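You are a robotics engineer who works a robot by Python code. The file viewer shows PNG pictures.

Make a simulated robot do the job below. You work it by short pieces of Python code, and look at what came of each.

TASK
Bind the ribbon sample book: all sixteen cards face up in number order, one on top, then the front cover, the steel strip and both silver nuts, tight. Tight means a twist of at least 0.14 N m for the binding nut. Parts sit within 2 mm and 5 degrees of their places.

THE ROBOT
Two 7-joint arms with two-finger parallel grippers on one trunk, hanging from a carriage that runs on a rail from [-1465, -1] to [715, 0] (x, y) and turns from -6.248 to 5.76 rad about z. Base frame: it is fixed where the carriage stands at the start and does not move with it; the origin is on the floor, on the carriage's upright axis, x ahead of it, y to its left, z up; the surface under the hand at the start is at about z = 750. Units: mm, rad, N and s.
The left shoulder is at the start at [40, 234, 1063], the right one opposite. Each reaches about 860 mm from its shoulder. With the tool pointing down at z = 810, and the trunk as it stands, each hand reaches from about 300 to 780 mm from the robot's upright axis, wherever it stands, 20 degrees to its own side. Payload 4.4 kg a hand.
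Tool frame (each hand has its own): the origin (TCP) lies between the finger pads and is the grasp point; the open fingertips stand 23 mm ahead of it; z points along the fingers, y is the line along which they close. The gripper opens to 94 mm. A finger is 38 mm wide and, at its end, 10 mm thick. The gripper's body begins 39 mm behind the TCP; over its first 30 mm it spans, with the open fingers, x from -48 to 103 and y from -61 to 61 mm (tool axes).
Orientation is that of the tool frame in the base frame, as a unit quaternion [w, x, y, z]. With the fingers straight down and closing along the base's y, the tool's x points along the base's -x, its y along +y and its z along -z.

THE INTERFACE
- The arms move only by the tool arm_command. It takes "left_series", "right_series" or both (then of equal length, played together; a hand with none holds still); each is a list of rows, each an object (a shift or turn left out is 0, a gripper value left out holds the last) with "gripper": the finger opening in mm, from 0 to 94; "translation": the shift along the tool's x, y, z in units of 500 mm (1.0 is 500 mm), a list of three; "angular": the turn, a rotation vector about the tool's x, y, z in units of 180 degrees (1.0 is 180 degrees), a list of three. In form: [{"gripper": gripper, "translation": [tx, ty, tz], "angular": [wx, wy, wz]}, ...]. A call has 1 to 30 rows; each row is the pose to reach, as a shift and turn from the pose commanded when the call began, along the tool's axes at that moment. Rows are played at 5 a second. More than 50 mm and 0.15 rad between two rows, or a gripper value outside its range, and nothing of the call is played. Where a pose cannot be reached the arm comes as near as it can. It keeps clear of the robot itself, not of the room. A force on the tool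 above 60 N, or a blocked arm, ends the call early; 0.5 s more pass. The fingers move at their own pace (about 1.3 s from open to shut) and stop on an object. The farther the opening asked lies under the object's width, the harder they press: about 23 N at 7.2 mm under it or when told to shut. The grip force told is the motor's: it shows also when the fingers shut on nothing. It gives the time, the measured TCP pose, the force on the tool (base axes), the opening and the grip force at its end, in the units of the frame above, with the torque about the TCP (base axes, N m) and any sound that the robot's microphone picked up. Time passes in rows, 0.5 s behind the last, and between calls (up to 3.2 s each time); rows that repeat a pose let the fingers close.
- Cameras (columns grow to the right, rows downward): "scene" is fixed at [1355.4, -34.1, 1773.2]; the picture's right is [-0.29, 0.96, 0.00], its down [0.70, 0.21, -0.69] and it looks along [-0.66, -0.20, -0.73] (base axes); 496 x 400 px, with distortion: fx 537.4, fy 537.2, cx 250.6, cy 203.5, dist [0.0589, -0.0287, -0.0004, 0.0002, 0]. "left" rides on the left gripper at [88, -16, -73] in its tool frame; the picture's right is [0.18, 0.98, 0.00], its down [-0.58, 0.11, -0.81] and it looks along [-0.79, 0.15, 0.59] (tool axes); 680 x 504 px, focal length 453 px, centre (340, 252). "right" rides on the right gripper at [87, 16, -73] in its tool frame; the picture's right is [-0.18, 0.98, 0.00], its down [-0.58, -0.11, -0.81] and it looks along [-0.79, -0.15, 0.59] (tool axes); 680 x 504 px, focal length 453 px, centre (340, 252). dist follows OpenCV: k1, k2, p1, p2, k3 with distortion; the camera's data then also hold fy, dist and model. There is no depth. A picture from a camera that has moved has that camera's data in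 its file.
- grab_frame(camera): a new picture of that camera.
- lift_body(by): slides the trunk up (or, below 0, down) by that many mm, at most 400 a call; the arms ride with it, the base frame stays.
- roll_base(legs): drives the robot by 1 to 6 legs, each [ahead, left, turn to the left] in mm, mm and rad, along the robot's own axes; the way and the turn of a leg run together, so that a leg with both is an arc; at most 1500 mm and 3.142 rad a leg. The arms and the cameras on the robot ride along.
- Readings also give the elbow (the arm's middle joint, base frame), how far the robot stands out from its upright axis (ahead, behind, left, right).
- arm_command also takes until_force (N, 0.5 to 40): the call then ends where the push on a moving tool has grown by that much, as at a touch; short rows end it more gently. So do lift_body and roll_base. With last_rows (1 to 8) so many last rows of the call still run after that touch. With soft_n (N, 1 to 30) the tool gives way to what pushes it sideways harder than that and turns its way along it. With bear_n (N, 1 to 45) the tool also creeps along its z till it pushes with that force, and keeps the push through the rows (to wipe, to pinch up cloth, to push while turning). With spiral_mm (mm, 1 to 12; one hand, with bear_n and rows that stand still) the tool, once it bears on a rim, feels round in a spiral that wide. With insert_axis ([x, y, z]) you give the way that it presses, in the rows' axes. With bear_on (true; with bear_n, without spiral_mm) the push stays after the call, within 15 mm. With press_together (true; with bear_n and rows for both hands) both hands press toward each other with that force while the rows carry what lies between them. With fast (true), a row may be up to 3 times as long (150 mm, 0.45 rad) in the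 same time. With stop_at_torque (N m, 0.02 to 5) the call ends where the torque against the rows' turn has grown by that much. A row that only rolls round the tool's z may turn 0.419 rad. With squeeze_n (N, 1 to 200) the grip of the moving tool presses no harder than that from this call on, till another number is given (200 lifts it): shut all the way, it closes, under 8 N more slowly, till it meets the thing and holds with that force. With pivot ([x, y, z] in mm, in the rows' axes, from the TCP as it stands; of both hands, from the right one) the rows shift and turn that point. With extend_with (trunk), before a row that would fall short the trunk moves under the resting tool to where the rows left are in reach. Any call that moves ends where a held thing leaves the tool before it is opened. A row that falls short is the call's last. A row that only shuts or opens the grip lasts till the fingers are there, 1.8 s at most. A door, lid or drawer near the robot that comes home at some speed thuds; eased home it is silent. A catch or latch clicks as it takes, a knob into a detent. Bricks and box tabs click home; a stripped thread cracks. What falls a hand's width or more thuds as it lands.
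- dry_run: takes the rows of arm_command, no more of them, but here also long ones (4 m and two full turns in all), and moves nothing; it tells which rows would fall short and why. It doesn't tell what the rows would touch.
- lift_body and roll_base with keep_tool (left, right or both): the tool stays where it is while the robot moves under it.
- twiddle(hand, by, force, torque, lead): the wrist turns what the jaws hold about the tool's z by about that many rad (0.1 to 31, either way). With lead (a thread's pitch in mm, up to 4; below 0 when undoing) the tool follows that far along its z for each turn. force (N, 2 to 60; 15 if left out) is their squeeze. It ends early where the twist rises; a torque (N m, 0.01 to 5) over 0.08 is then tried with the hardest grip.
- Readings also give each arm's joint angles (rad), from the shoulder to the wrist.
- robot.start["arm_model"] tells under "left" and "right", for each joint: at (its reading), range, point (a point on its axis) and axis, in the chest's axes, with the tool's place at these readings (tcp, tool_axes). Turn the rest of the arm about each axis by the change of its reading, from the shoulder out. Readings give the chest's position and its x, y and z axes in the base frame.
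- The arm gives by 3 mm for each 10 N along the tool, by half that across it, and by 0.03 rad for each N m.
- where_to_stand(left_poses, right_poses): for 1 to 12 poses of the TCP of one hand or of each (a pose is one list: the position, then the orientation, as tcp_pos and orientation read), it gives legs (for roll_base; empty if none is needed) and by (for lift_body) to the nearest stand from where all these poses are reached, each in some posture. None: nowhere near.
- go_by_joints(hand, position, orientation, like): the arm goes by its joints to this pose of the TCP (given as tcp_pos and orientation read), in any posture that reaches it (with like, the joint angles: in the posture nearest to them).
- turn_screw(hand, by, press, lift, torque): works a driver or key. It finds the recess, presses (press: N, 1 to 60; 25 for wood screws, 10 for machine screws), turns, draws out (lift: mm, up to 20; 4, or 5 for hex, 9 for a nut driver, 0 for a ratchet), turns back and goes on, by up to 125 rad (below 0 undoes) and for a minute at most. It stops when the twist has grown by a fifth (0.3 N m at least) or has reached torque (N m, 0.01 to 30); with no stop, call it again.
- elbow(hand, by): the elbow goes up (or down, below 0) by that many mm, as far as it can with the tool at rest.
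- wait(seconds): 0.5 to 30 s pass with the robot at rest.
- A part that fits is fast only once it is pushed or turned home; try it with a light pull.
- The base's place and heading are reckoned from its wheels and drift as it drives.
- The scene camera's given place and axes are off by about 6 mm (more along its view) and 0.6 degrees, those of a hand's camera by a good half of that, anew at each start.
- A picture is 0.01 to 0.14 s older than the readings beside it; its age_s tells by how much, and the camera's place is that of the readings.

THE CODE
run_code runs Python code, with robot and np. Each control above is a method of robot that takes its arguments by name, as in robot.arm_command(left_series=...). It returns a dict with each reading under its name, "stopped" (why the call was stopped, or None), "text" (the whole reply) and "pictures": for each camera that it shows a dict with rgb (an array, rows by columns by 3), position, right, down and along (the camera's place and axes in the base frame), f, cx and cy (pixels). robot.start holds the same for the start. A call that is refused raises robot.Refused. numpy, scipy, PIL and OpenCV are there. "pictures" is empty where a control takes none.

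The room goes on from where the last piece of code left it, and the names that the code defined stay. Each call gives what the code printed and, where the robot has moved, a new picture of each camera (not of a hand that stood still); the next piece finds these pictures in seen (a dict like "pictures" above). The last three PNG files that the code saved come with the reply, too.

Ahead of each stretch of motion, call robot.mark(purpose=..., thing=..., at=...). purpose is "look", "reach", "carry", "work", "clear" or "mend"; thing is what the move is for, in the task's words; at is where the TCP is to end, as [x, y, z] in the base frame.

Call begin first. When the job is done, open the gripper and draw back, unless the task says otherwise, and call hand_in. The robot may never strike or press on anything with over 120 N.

Request:
begin()

```text
The code runs in /workdir/runs/start0.
clock: 0.0
left_tcp_pos: [447.9, -35.1, 999.6]
left_orientation: [0.0, 0.0, 1.0, 0.0]
left_wrist_force: [0.3, -0.2, -0.2]
left_wrist_torque: [-0.03, -0.04, 0.01]
left_gripper_width: 93.8
left_gripper_force: 0.1
left_joint angles: [1.435, 0.143, -1.127, 1.749, 1.504, -2.011, 1.56]
left_elbow: [414.9, 260.9, 1028.0]
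right_tcp_pos: [362.8, -396.2, 1039.8]
right_orientation: [0.0, -0.001, 1.0, 0.0]
right_wrist_force: [0.0, 0.7, -0.3]
right_wrist_torque: [-0.02, -0.01, 0.0]
right_gripper_width: 93.9
right_gripper_force: 0.1
right_joint angles: [1.309, 1.347, -0.822, 2.162, 1.812, -2.011, 0.846]
right_elbow: [146.1, -593.1, 1055.8]
trunk travel left (down, up): [-200.0, 570.0]
robot x, y, heading: [-0.2, -0.9, -0.001]
stands out: [500.0, 94.0, 326.0, 671.0]
chest position: [0.6, -0.1, 1063.7]
chest axes: [[1.0, 0.0, 0.0], [0.0, 1.0, 0.0], [0.0, 0.0, 1.0]]
at 0 s; pictures: scene, right, left
```

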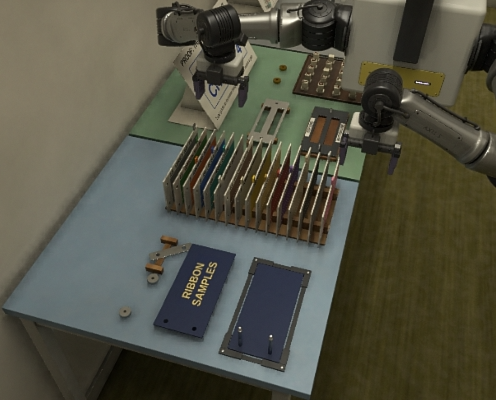

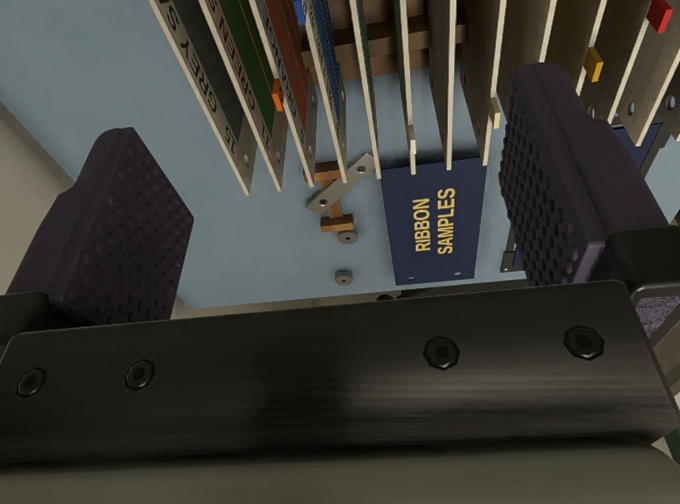

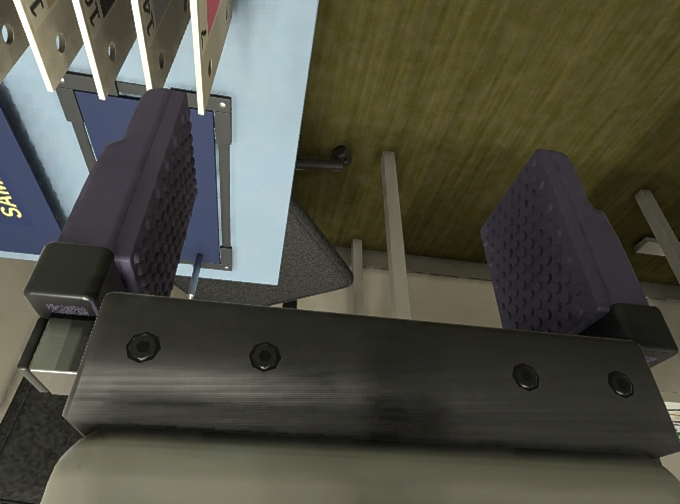

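```python
import cv2, json
from PIL import Image
print(robot.start.keys())
P=robot.start['pictures']
for k,v in P.items():
    print(k,{a:(b if a!='rgb' else b.shape) for a,b in v.items()})
print(robot.start['arm_model'])
print(robot.start['text'])
def save(name,img,box=None,s=1):
    if box: img=img[box[1]:box[3],box[0]:box[2]]
    img=cv2.resize(img,None,fx=s,fy=s,interpolation=cv2.INTER_CUBIC)
    Image.fromarray(img).save(name)
save('a.png',P['scene']['rgb'],None,3)
save('b.png',P['scene']['rgb'],(100,210,340,390),6)
save('c.png',P['scene']['rgb'],(150,100,370,260),6)
```

```text
dict_keys(['stopped', 'text', 'clock', 'left_tcp_pos', 'left_orientation', 'left_wrist_force', 'left_wrist_torque', 'left_gripper_width', 'left_gripper_force', 'left_joint angles', 'left_elbow', 'right_tcp_pos', 'right_orientation', 'right_wrist_force', 'right_wrist_torque', 'right_gripper_width', 'right_gripper_force', 'right_joint angles', 'right_elbow', 'trunk travel left (down, up)', 'robot x, y, heading', 'stands out', 'chest position', 'chest axes', 'pictures', 'arm_model'])
scene {'position': array([1355.4,  -34.1, 1773.2]), 'right': array([-0.2921,  0.9564,  0.    ]), 'down': array([ 0.6961,  0.2126, -0.6858]), 'along': array([-0.6558, -0.2003, -0.7278]), 'f': 537.4, 'cx': 250.6, 'cy': 203.5, 'fy': 537.2, 'dist': array([ 0.0589, -0.0287, -0.0004,  0.0002,  0.    ]), 'model': 'radial', 'age_s': 0.014, 'rgb': (400, 496, 3)}
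right {'position': array([ 275. , -381.3, 1111.5]), 'right': array([ 1.826e-01,  9.832e-01, -8.000e-04]), 'down': array([ 0.5814, -0.1074,  0.8065]), 'along': array([ 0.7929, -0.1477, -0.5912]), 'f': 452.7, 'cx': 340.0, 'cy': 252.0, 'age_s': 0.04, 'rgb': (504, 680, 3)}
left {'position': array([ 360.2,  -50.4, 1071.8]), 'right': array([-0.1848,  0.9828, -0.0012]), 'down': array([0.5811, 0.1102, 0.8063]), 'along': array([ 0.7926,  0.1483, -0.5914]), 'f': 452.7, 'cx': 340.0, 'cy': 252.0, 'age_s': 0.043, 'rgb': (504, 680, 3)}
{'left': {'at': [1.43536, 0.14382, -1.12696, 1.74899, 1.50535, -2.0101, 1.56015], 'range': [[-1.15192, 2.96706], [-0.40143, 2.56563], [-2.56563, 2.56563], [0.03491, 2.51327], [-2.86234, 2.86234], [-2.00713, 2.00713], [-3.00197, 3.00197]], 'point': [[40.0, 161.4, 0.0], [40.0, 234.4, 0.0], [150.2, 250.5, -15.0], [413.1, 260.1, -37.3], [445.3, 165.3, 5.2], [447.4, -35.1, 99.3], [447.4, -35.1, 44.3]], 'axis': [[0.0, -1.0, 0.0], [0.1351, 0.0, 0.9908], [-0.9806, -0.1433, 0.1337], [-0.061, -0.425, -0.9031], [-0.0095, 0.905, -0.4252], [-0.9999, -0.0105, 0.0], [0.0, 0.0, 1.0]], 'slides': [False, False, False, False, False, False, False], 'tcp': [447.4, -35.1, -62.7], 'tool_axes': [[-1.0, 0.0001, 0.0], [0.0001, 1.0, 0.0], [0.0, 0.0, -1.0]]}, 'right': {'at': [1.30952, 1.3467, -0.82222, 2.16316, 1.8113, -2.0101, 0.84683], 'range': [[-1.15192, 2.96706], [-0.40143, 2.56563], [-2.56563, 2.56563], [0.03491, 2.51327], [-2.86234, 2.86234], [-2.00713, 2.00713], [-3.00197, 3.00197]], 'point': [[40.0, -161.4, 0.0], [40.0, -234.3, 0.0], [64.1, -343.9, -6.4], [147.5, -594.4, -6.7], [230.5, -546.1, 44.3], [362.9, -395.7, 138.3], [363.0, -395.7, 83.3]], 'axis': [[0.0, -1.0, 0.0], [-0.2582, 0.0, -0.9661], [0.2147, -0.975, -0.0574], [-0.4519, -0.1513, 0.8791], [0.5984, 0.6795, 0.4245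], [0.7501, -0.6613, 0.001], [0.0002, -0.0012, -1.0]], 'slides': [False, False, False, False, False, False, False], 'tcp': [363.0, -395.9, -23.7], 'tool_axes': [[-1.0, -0.0014, -0.0002], [-0.0014, 1.0, -0.0012], [0.0002, -0.0012, -1.0]]}}
clock: 0.0
left_tcp_pos: [447.9, -35.1, 999.6]
left_orientation: [0.0, 0.0, 1.0, 0.0]
left_wrist_force: [0.3, -0.2, -0.2]
left_wrist_torque: [-0.03, -0.04, 0.01]
left_gripper_width: 93.8
left_gripper_force: 0.1
left_joint angles: [1.435, 0.143, -1.127, 1.749, 1.504, -2.011, 1.56]
left_elbow: [414.9, 260.9, 1028.0]
right_tcp_pos: [362.8, -396.2, 1039.8]
right_orientation: [0.0, -0.001, 1.0, 0.0]
right_wrist_force: [0.0, 0.7, -0.3]
right_wrist_torque: [-0.02, -0.01, 0.0]
right_gripper_width: 93.9
right_gripper_force: 0.1
right_joint angles: [1.309, 1.347, -0.822, 2.162, 1.812, -2.011, 0.846]
right_elbow: [146.1, -593.1, 1055.8]
trunk travel left (down, up): [-200.0, 570.0]
robot x, y, heading: [-0.2, -0.9, -0.001]
stands out: [500.0, 94.0, 326.0, 671.0]
chest position: [0.6, -0.1, 1063.7]
chest axes: [[1.0, 0.0, 0.0], [0.0, 1.0, 0.0], [0.0, 0.0, 1.0]]
at 0 s; pictures: a.png, b.png, c.png
```

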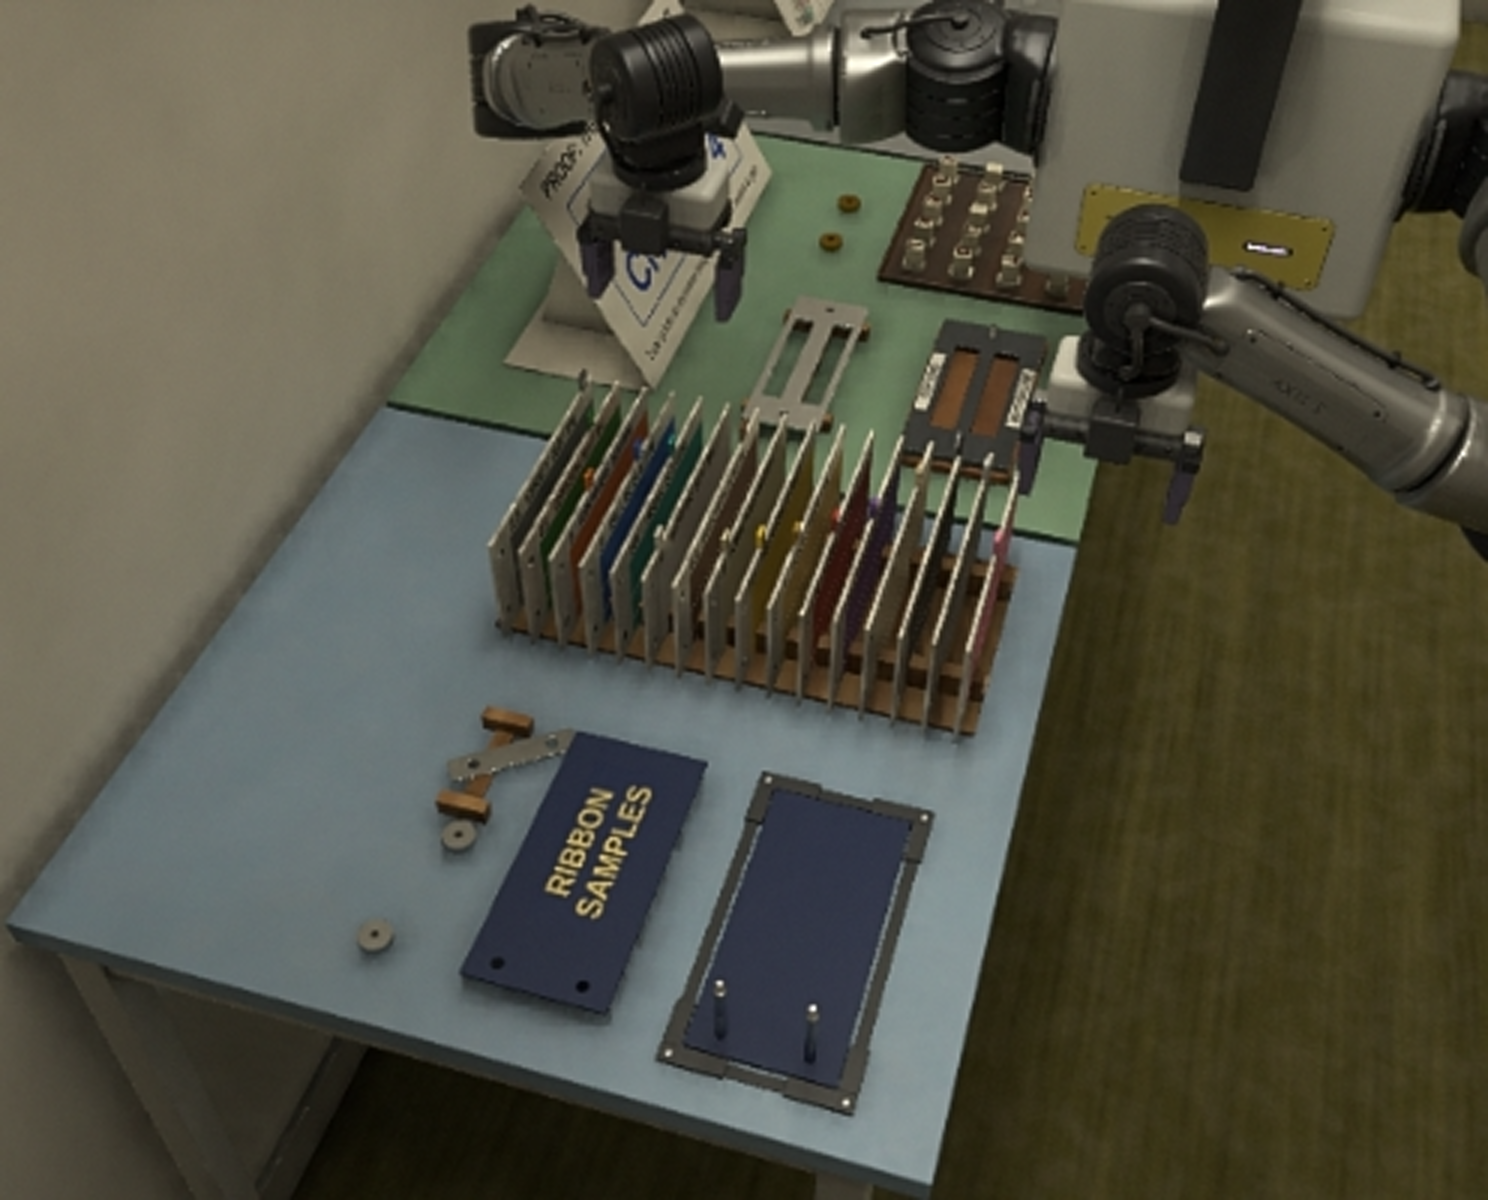

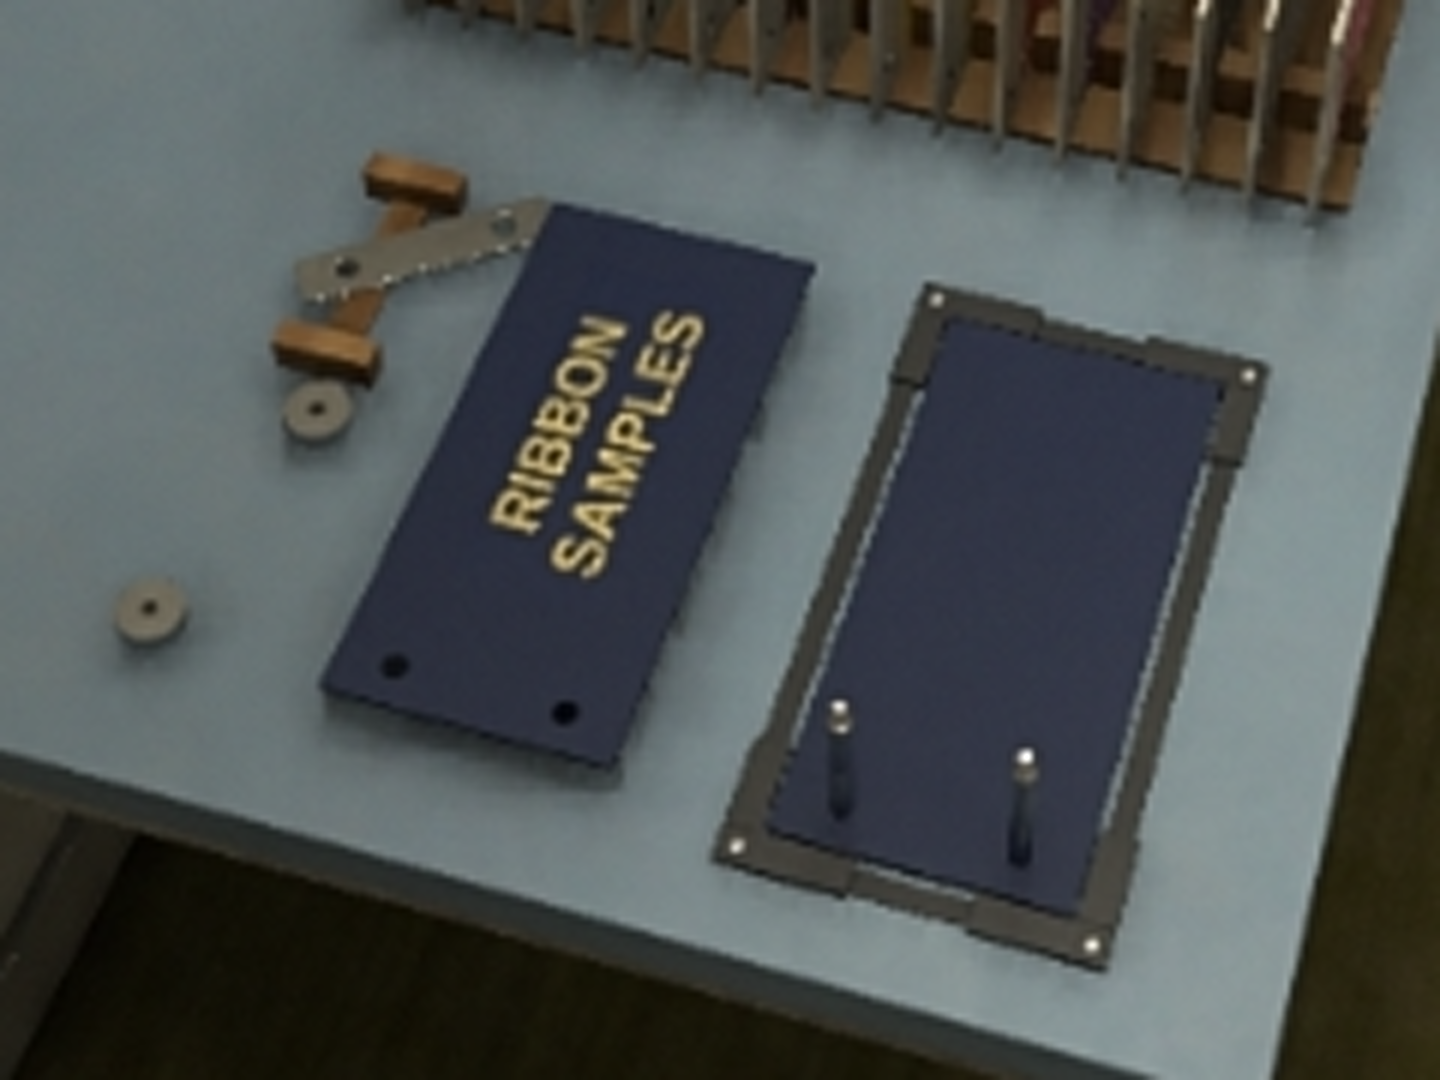

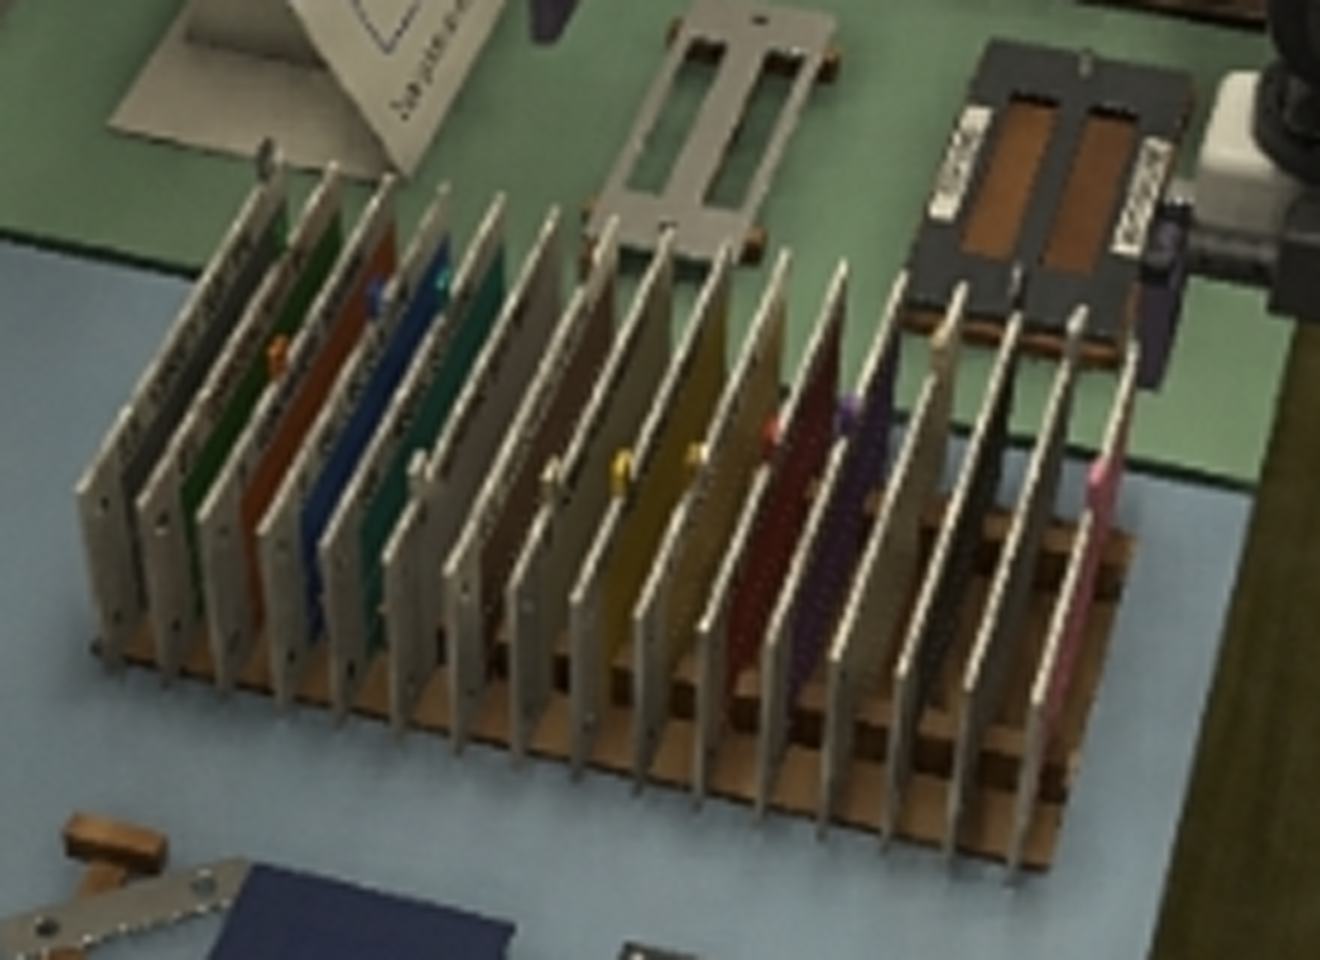

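```python
def ray(c,u,v):
    fx=c['f']; fy=c.get('fy',fx)
    if 'dist' in c:
        K=np.array([[fx,0,c['cx']],[0,fy,c['cy']],[0,0,1]])
        x,y=cv2.undistortPoints(np.array([[[u,v]]],float),K,np.array(c['dist']))[0,0]
    else: x,y=(u-c['cx'])/fx,(v-c['cy'])/fy
    d=x*c['right']+y*c['down']+c['along']
    return d/np.linalg.norm(d)
def onz(c,u,v,z):
    d=ray(c,u,v); return c['position']+d*(z-c['position'][2])/d[2]
def proj(c,p):
    p=np.asarray(p,float); q=p-c['position']
    X=q@c['right'];Y=q@c['down'];Z=q@c['along']
    x=X/Z;y=Y/Z
    if 'dist' in c:
        k1,k2,p1,p2,k3=c['dist']; r2=x*x+y*y; g=1+k1*r2+k2*r2**2+k3*r2**3
        x,y=x*g+2*p1*x*y+p2*(r2+2*x*x), y*g+p1*(r2+2*y*y)+2*p2*x*y
    return np.stack([c['cx']+c['f']*x,c['cy']+c.get('fy',c['f'])*y],-1)
def tri(obs):
    A=np.zeros((3,3));b=np.zeros(3)
    for c,u,v in obs:
        d=ray(c,u,v);M=np.eye(3)-np.outer(d,d);A+=M;b+=M@c['position']
    p=np.linalg.solve(A,b)
    return p,[np.round(proj(c,p)-[u,v],1) for c,u,v in obs]
def ortho(c,z,x0,x1,y0,y1,s=2,grid=50):
    # picture: rows = x increasing downward, columns = y increasing to the right
    ys,xs=np.meshgrid(np.arange(y0,y1,1/s),np.arange(x0,x1,1/s))
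    uv=proj(c,np.stack([xs,ys,np.full_like(xs,z)],-1)).astype(np.float32)
    im=cv2.remap(c['rgb'],uv[...,0],uv[...,1],cv2.INTER_CUBIC).copy()
    if grid:
        for x in range(int(np.ceil(x0/grid)*grid),int(x1),grid):
            r=int((x-x0)*s); cv2.line(im,(0,r),(12,r),(255,255,0),1); cv2.putText(im,str(x),(14,r+4),0,0.4,(255,255,0),1)
            for y in range(int(np.ceil(y0/grid)*grid),int(y1),grid):
                cv2.drawMarker(im,(int((y-y0)*s),r),(255,255,0),cv2.MARKER_CROSS,5,1)
        for y in range(int(np.ceil(y0/grid)*grid),int(y1),grid):
            r=int((y-y0)*s); cv2.putText(im,str(y),(r-12,12),0,0.4,(255,255,0),1)
    return im
save('a.png',ortho(P['scene'],750,100,900,-700,0,1.6))
save('b.png',P['right']['rgb'],(130,0,680,300),2.6)
save('c.png',P['left']['rgb'],(0,0,340,320),3.5)
```

```text
at 0 s; pictures: a.png, b.png, c.png
```

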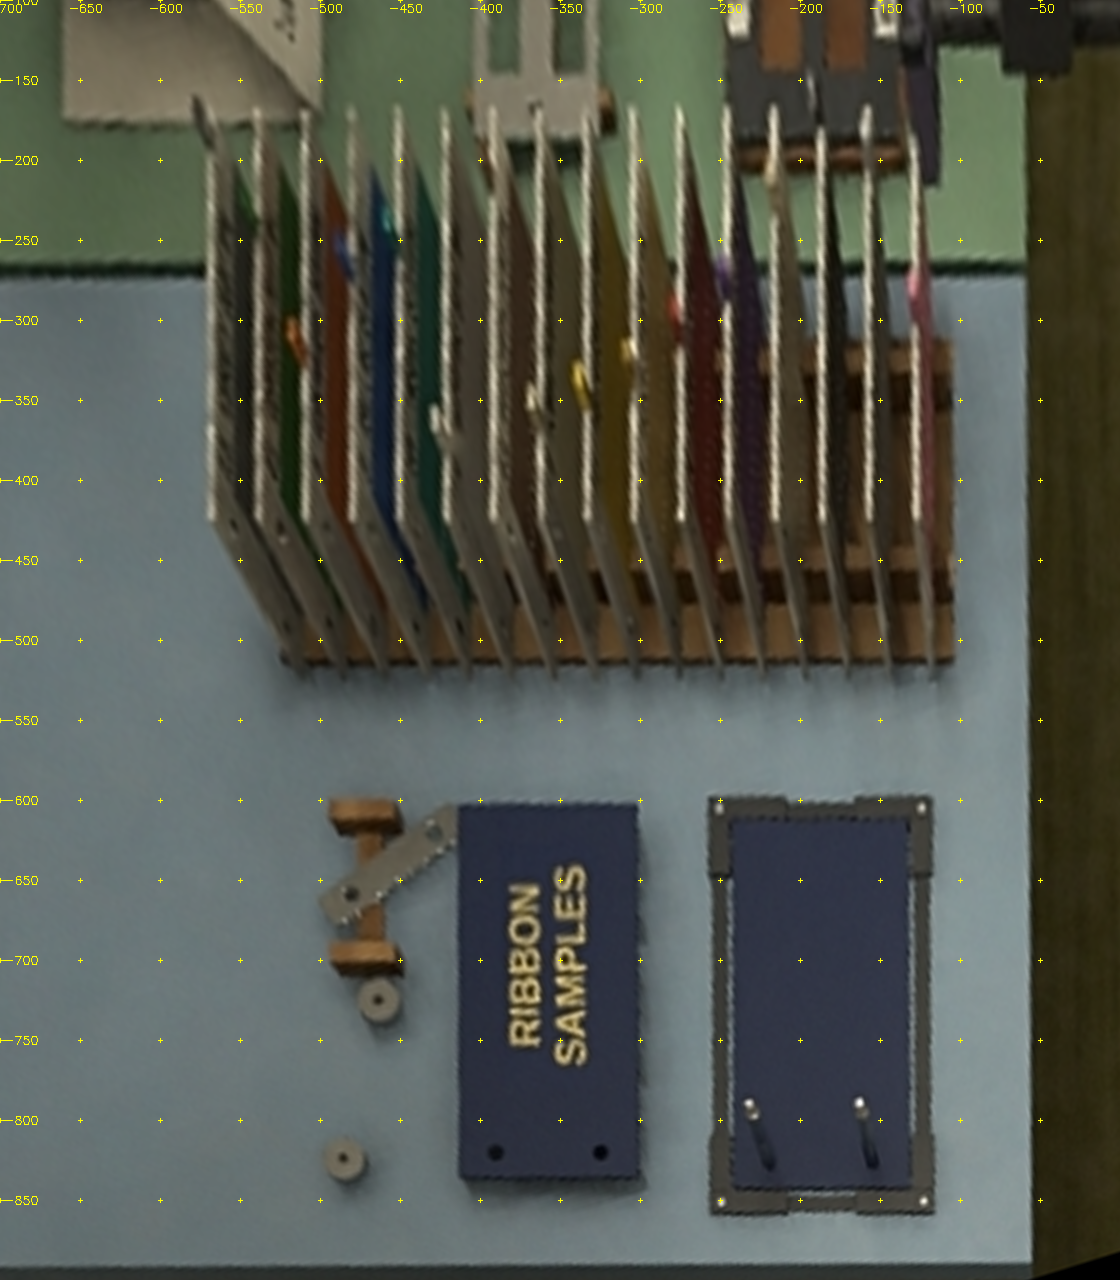

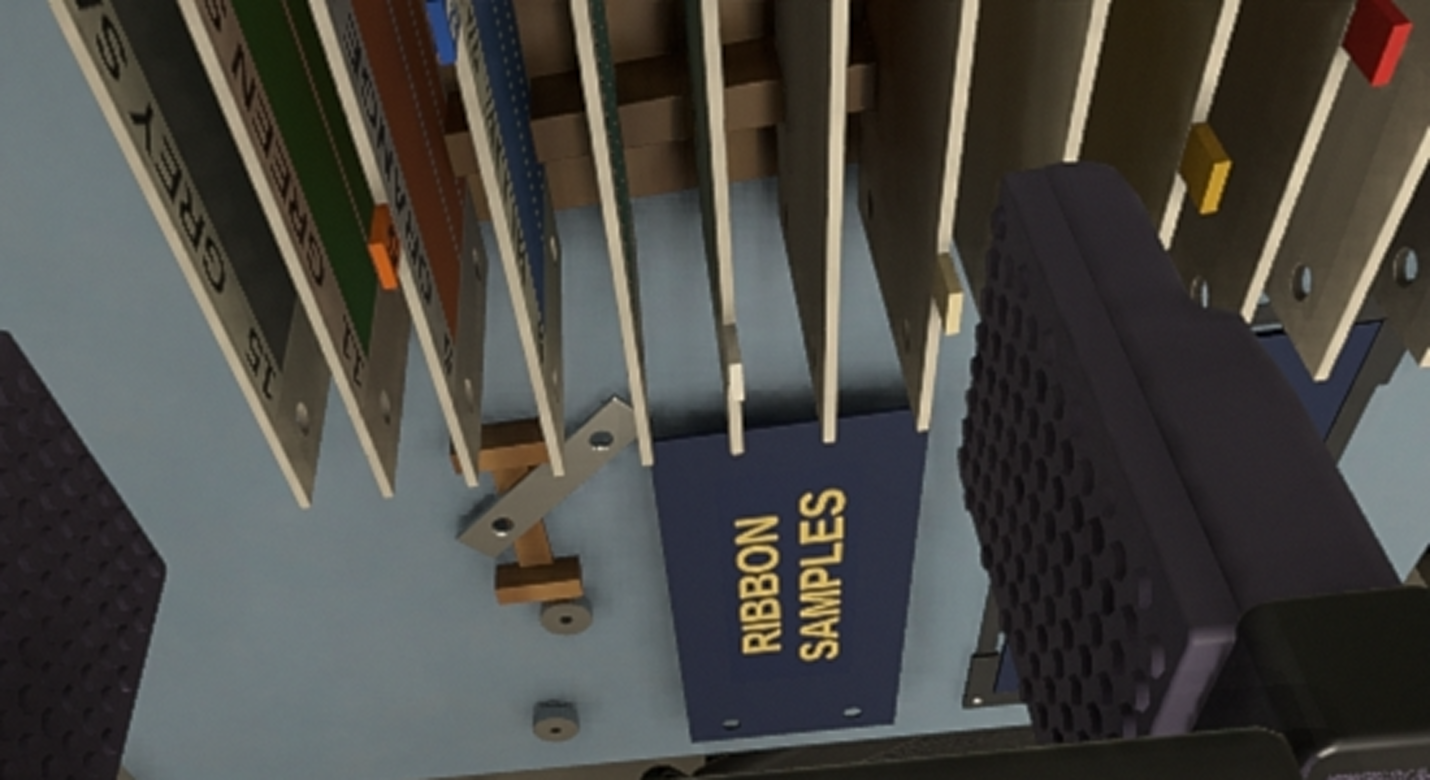

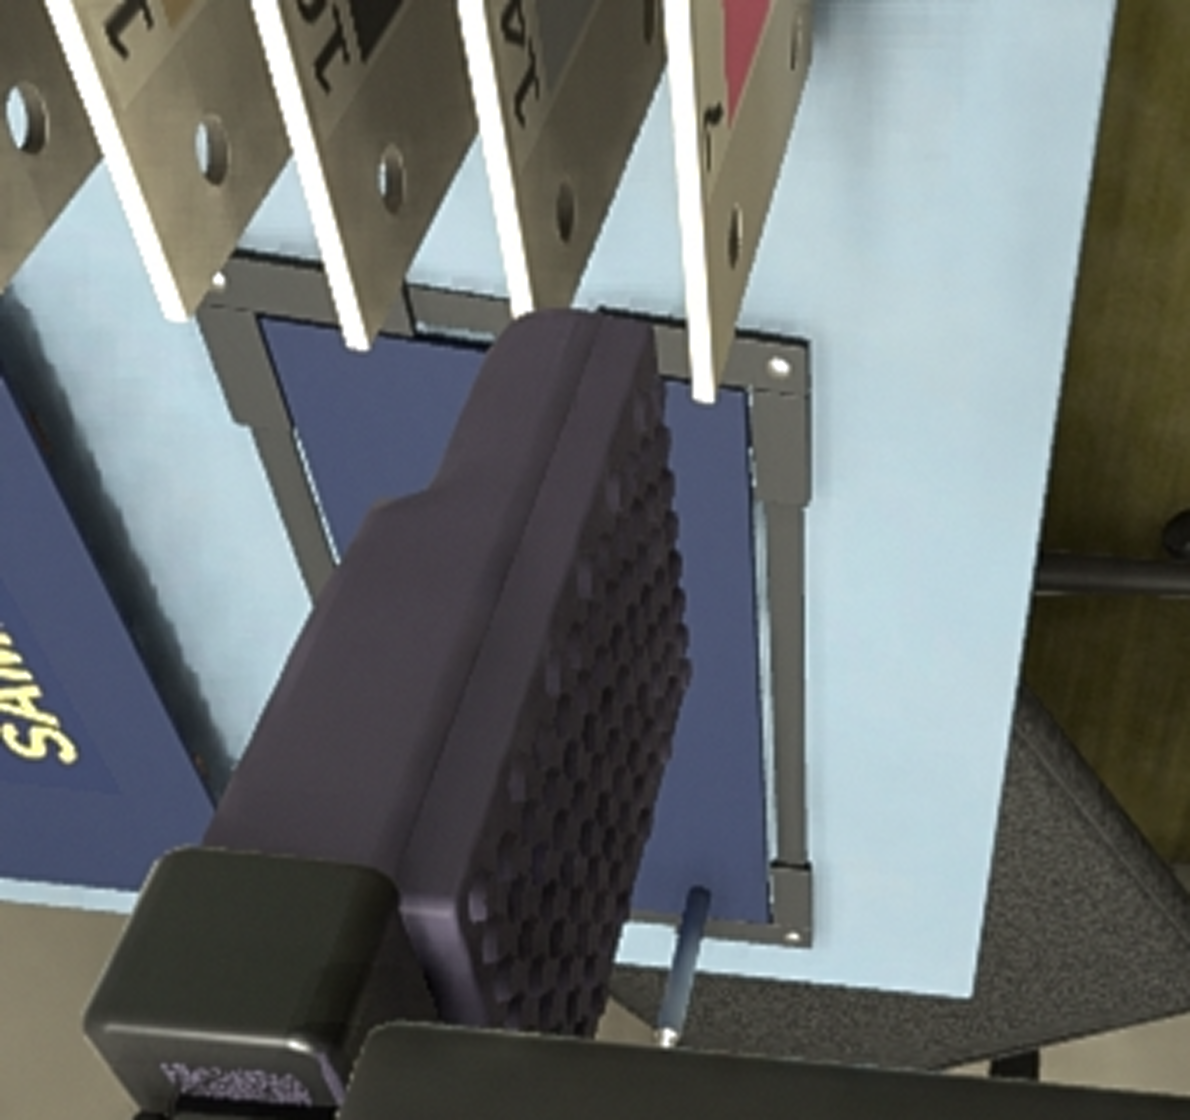

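```python
def avg(cam,n=8):
    fr=[robot.grab_frame(camera=cam)['pictures'][cam] for i in range(n)]
    c=dict(fr[-1]); c['rgb']=np.mean([f['rgb'].astype(float) for f in fr],0).round().astype(np.uint8); return c
S0=avg('scene',12);R0=avg('right');L0=avg('left')
def zoom(img,box,s,gamma=1.0,ticks=10):
    im=img[box[1]:box[3],box[0]:box[2]]
    im=cv2.resize(im,None,fx=s,fy=s,interpolation=cv2.INTER_CUBIC)
    if gamma!=1: im=(255*(im/255.)**gamma).astype(np.uint8)
    im=im.copy()
    if ticks:
        for u in range(-(-box[0]//ticks)*ticks,box[2],ticks):
            X=int((u-box[0]+.5)*s); cv2.line(im,(X,0),(X,6),(255,255,0),1); cv2.putText(im,str(u),(X-12,18),0,0.38,(255,255,0),1)
        for v in range(-(-box[1]//ticks)*ticks,box[3],ticks):
            Y=int((v-box[1]+.5)*s); cv2.line(im,(0,Y),(6,Y),(255,255,0),1); cv2.putText(im,str(v),(8,Y+4),0,0.38,(255,255,0),1)
    return im
def sv(name,im): Image.fromarray(im).save(name)
sv('a.png',zoom(S0['rgb'],(110,225,250,345),10,0.7))
sv('b.png',zoom(R0['rgb'],(295,140,525,300),6,0.7))
sv('c.png',zoom(S0['rgb'],(205,250,325,380),10,0.7))
```

```text
at 0 s; pictures: a.png, b.png, c.png
```

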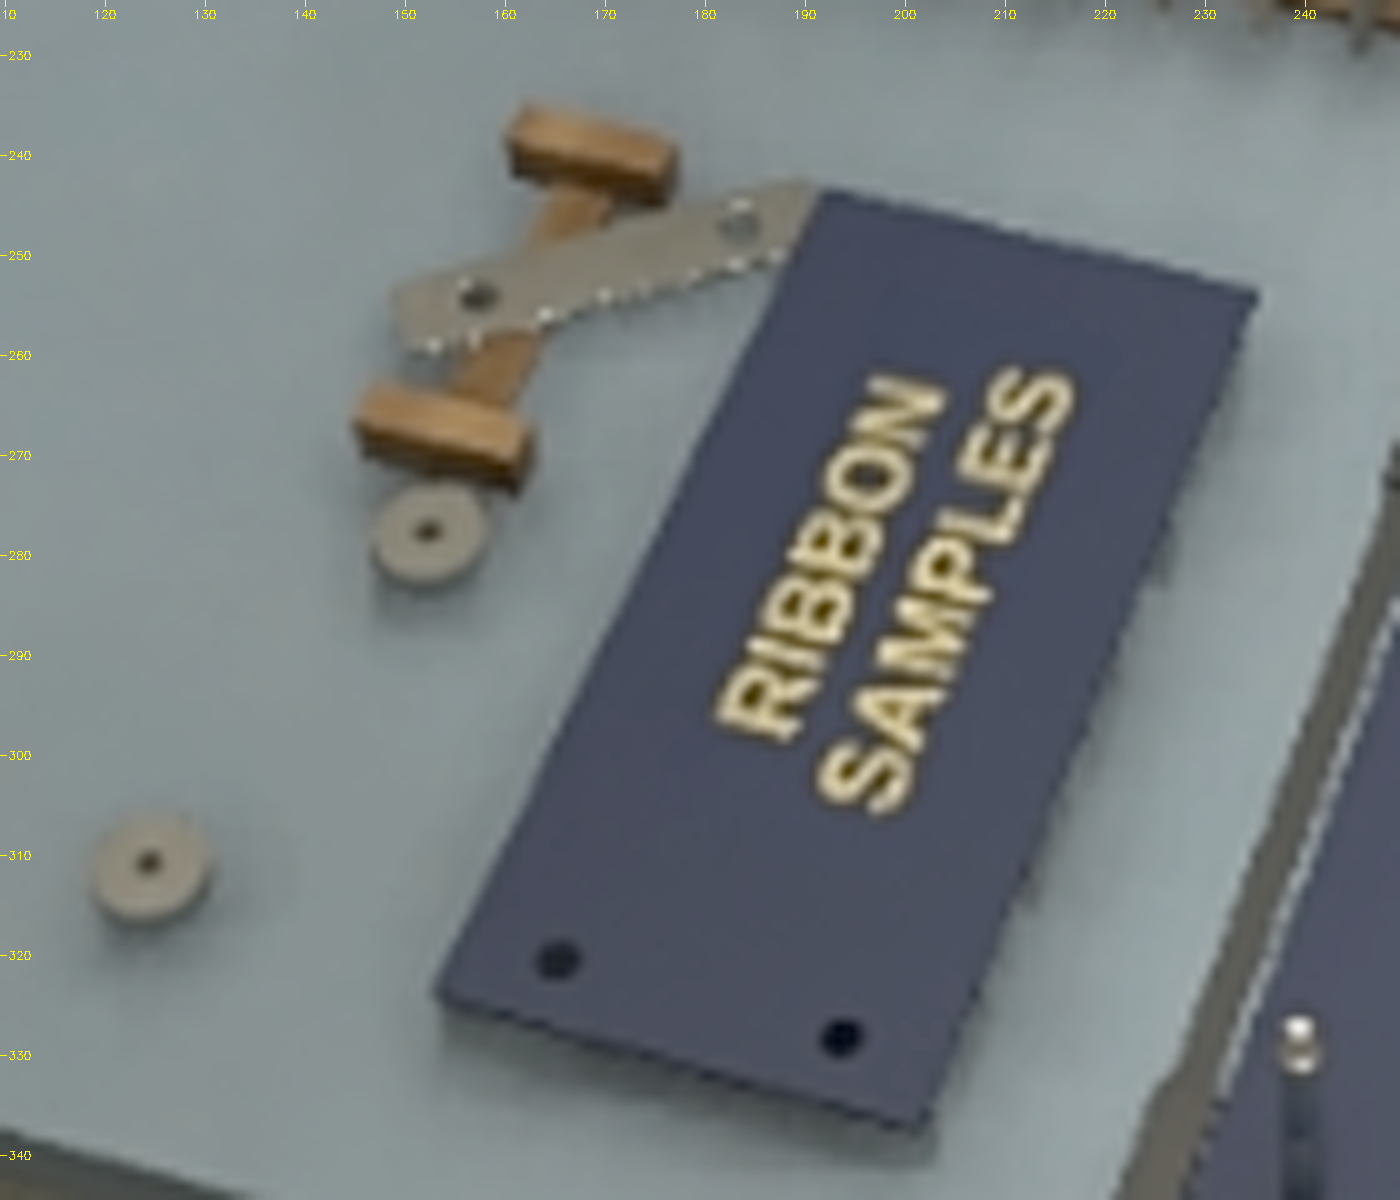

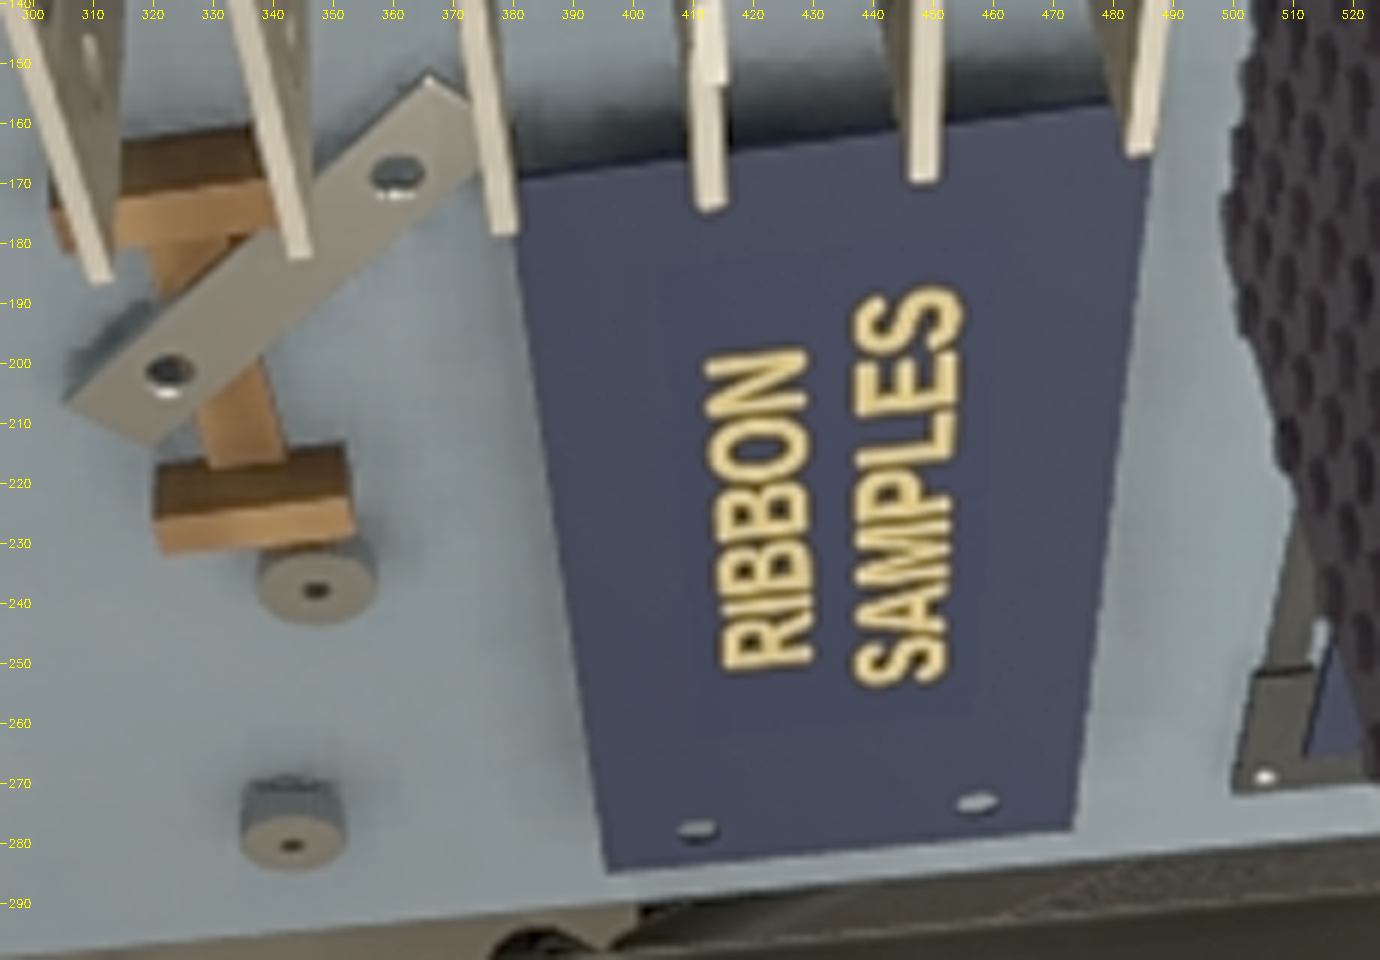

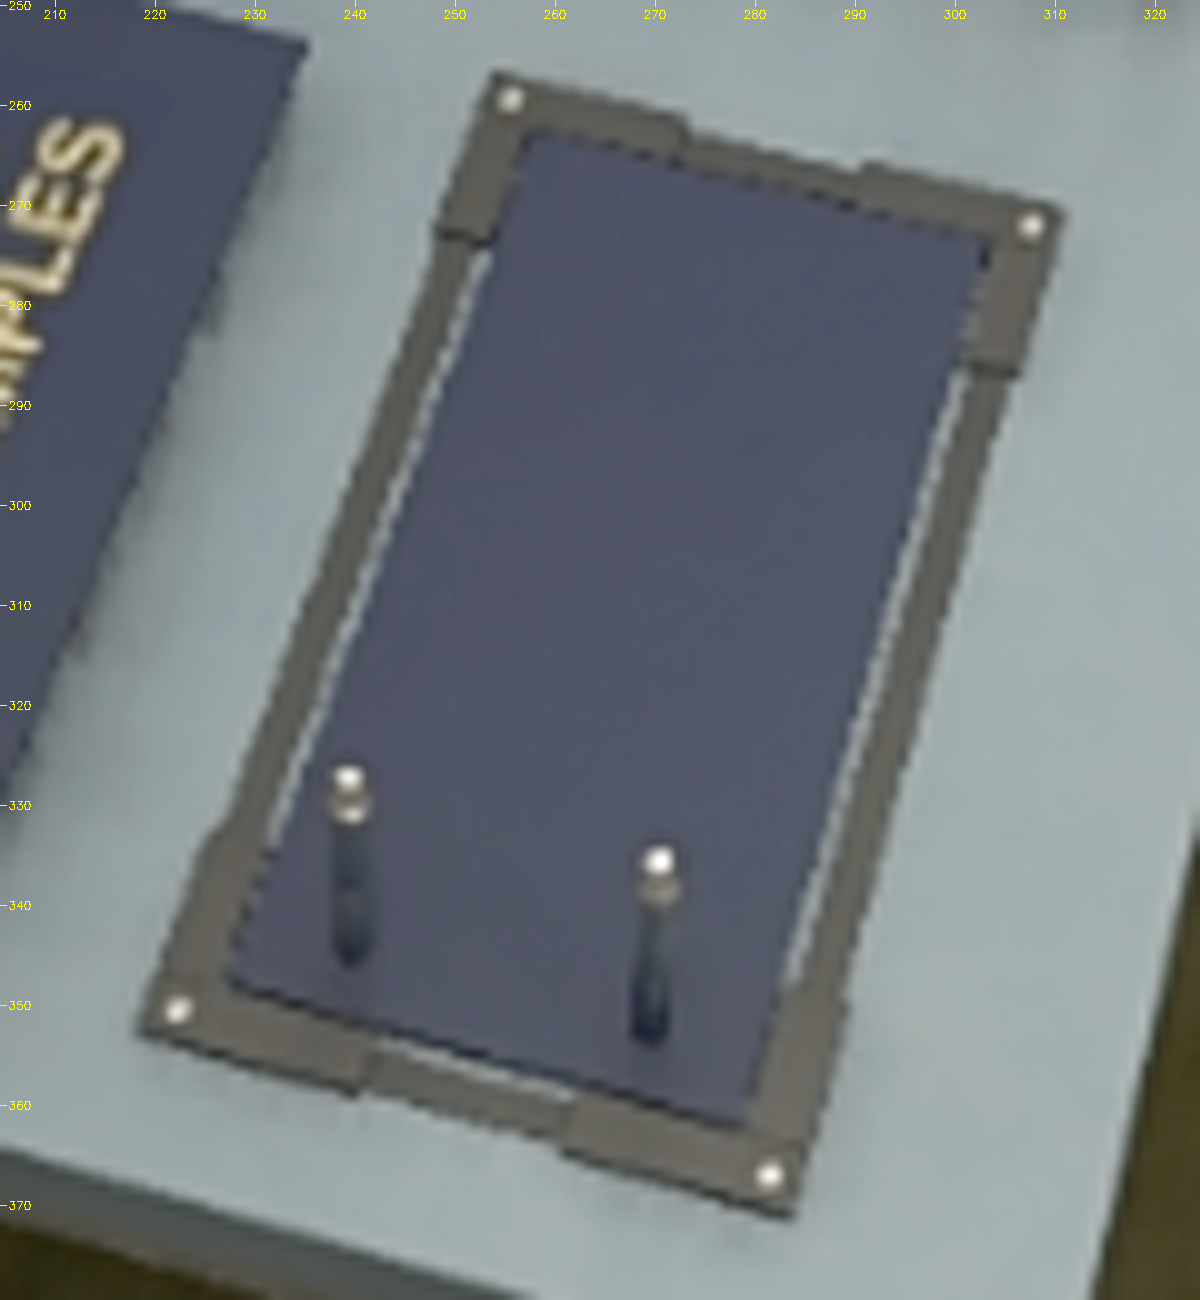

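```python
np.set_printoptions(precision=1,suppress=True,linewidth=150)
def z2p(box,s,X,Y): return (box[0]+X/s-.5, box[1]+Y/s-.5)
A=lambda X,Y:(S0,)+z2p((110,225),10,X,Y)
B=lambda X,Y:(R0,)+z2p((295,140),6,X,Y)
C=lambda X,Y:(S0,)+z2p((205,250),10,X,Y)
Lc=lambda X,Y:(L0,)+z2p((0,0),3.5,X,Y)
Rb=lambda X,Y:(R0,)+z2p((130,0),2.6,X,Y)
Sc=lambda X,Y:(S0,)+z2p((150,100),6,X,Y)
pts={'cov c1':[A(433,992),B(606,873)],'cov c2':[A(925,1130),B(1073,829)],'cov c3':[A(1260,291),B(1153,99)],
'cov h1':[A(558,960),B(697,832)],'cov h2':[A(842,1038),B(977,805)],
'nut1':[A(428,531),B(317,591)],'nut2':[A(149,862),B(292,846)],
'strip h1':[A(478,296),B(170,374)],'strip h2':[A(740,224),B(398,178)],
'jig s1':[C(178,1010),B(1265,777)],'jig s2':[C(511,98),Lc(218,280)],'jig s3':[C(1031,225),Lc(779,366)],'jig s4':[C(770,1174),Lc(793,937)],
'post2 base':[C(650,1030),Lc(700,895)],
'card1 top':[Sc(82,490),Rb(308,503)],'card5 top':[Sc(327,541),Rb(647,463)],'card8 top':[Sc(514,588),Rb(923,428)],
'card16 top':[Sc(1037,700),Lc(704,400)],'card13 top':[Sc(836,658),Lc(180,318)]}
for k,o in pts.items(): print(k,*tri(o))
```

```text
cov c1 [ 840.8 -406.6  761.1] [array([1. , 0.3]), array([-1.5,  0.7])]
cov c2 [ 840.7 -295.7  761. ] [array([0.8, 0.1]), array([-1.2,  0.4])]
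cov c3 [ 610.2 -295.7  761.9] [array([1.4, 0.1]), array([-3.3,  1.3])]
cov h1 [ 826.  -384.   761.3] [array([1.1, 0.3]), array([-1.6,  0.7])]
cov h2 [ 825.8 -319.1  761.5] [array([1.2, 0.2]), array([-1.7,  0.6])]
nut1 [ 727.6 -458.9  754.3] [array([1.3, 0.5]), array([-2.2,  1.1])]
nut2 [ 825.8 -481.4  754.2] [array([1. , 0.5]), array([-1.5,  0.8])]
strip h1 [ 659.3 -476.8  750.7] [array([1.4, 0.6]), array([-2.8,  1.4])]
strip h2 [ 618.3 -425.8  748.1] [array([1.5, 0.4]), array([-3.2,  1.5])]
jig s1 [ 849.  -248.3  746.5] [array([0.9, 0.1]), array([-1.4,  0.4])]
jig s2 [ 607.8 -241.3  747.8] [array([3.5, 2.6]), array([-15.1,  -1.7])]
jig s3 [ 605.9 -114.5  749.8] [array([4. , 1.5]), array([-12.3,  -1.4])]
jig s4 [ 851.1 -113.9  750.1] [array([4.2, 1.7]), array([-7.4, -0.2])]
post2 base [ 829.1 -145.2  751.4] [array([4.2, 1.9]), array([-8. , -0.1])]
card1 top [ 523.6 -506.5  858.7] [array([1.3, 0.8]), array([-4.1,  2.1])]
card5 top [ 522.9 -401.   861.2] [array([1.5, 0.4]), array([-4.3,  2. ])]
card8 top [ 524.  -322.1  860.4] [array([1.6, 0.1]), array([-5. ,  1.9])]
card16 top [ 528.  -107.2  863.4] [array([4.1, 1.6]), array([-18.8,  -2. ])]
card13 top [ 529.9 -186.   860.6] [array([3.4, 2.5]), array([-22. ,  -2.2])]
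at 0 s; pictures: none, as the robot has not moved
```

```python
from scipy.spatial.transform import Rotation as Rot
def onx(c,u,v,x):
    d=ray(c,u,v); return c['position']+d*(x-c['position'][0])/d[0]
print('trunk bottom',onx(S0,343,88,90),onx(S0,456,104,90))
sv('a.png',zoom(S0['rgb'],(325,55,425,185),9,0.6))
sv('b.png',zoom(S0['rgb'],(150,0,290,115),9,0.6))
# frontal view of the left gripper, on plane x=448
def orthox(c,x,y0,y1,z0,z1,s=3):
    ys,zs=np.meshgrid(np.arange(y0,y1,1/s),np.arange(z1,z0,-1/s))
    uv=proj(c,np.stack([np.full_like(ys,x),ys,zs],-1)).astype(np.float32)
    im=cv2.remap(c['rgb'],uv[...,0],uv[...,1],cv2.INTER_CUBIC)
    im=(255*(im/255.)**0.6).astype(np.uint8).copy()
    for y in range(int(y0),int(y1),20):
        cv2.putText(im,str(y),(int((y-y0)*s),12),0,0.35,(255,255,0),1); cv2.line(im,(int((y-y0)*s),0),(int((y-y0)*s),20),(255,255,0),1)
    for z in range(int(z0),int(z1),20):
        cv2.putText(im,str(z),(0,int((z1-z)*s)),0,0.35,(255,255,0),1)
    return im
sv('c.png',np.hstack([orthox(S0,448,-135,65,940,1260),orthox(S0,363,-496,-296,980,1300)]))
```

```text
trunk bottom [  90.  -155.7  913. ] [ 90.  139.5 921. ]
at 0 s; pictures: a.png, b.png, c.png
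```

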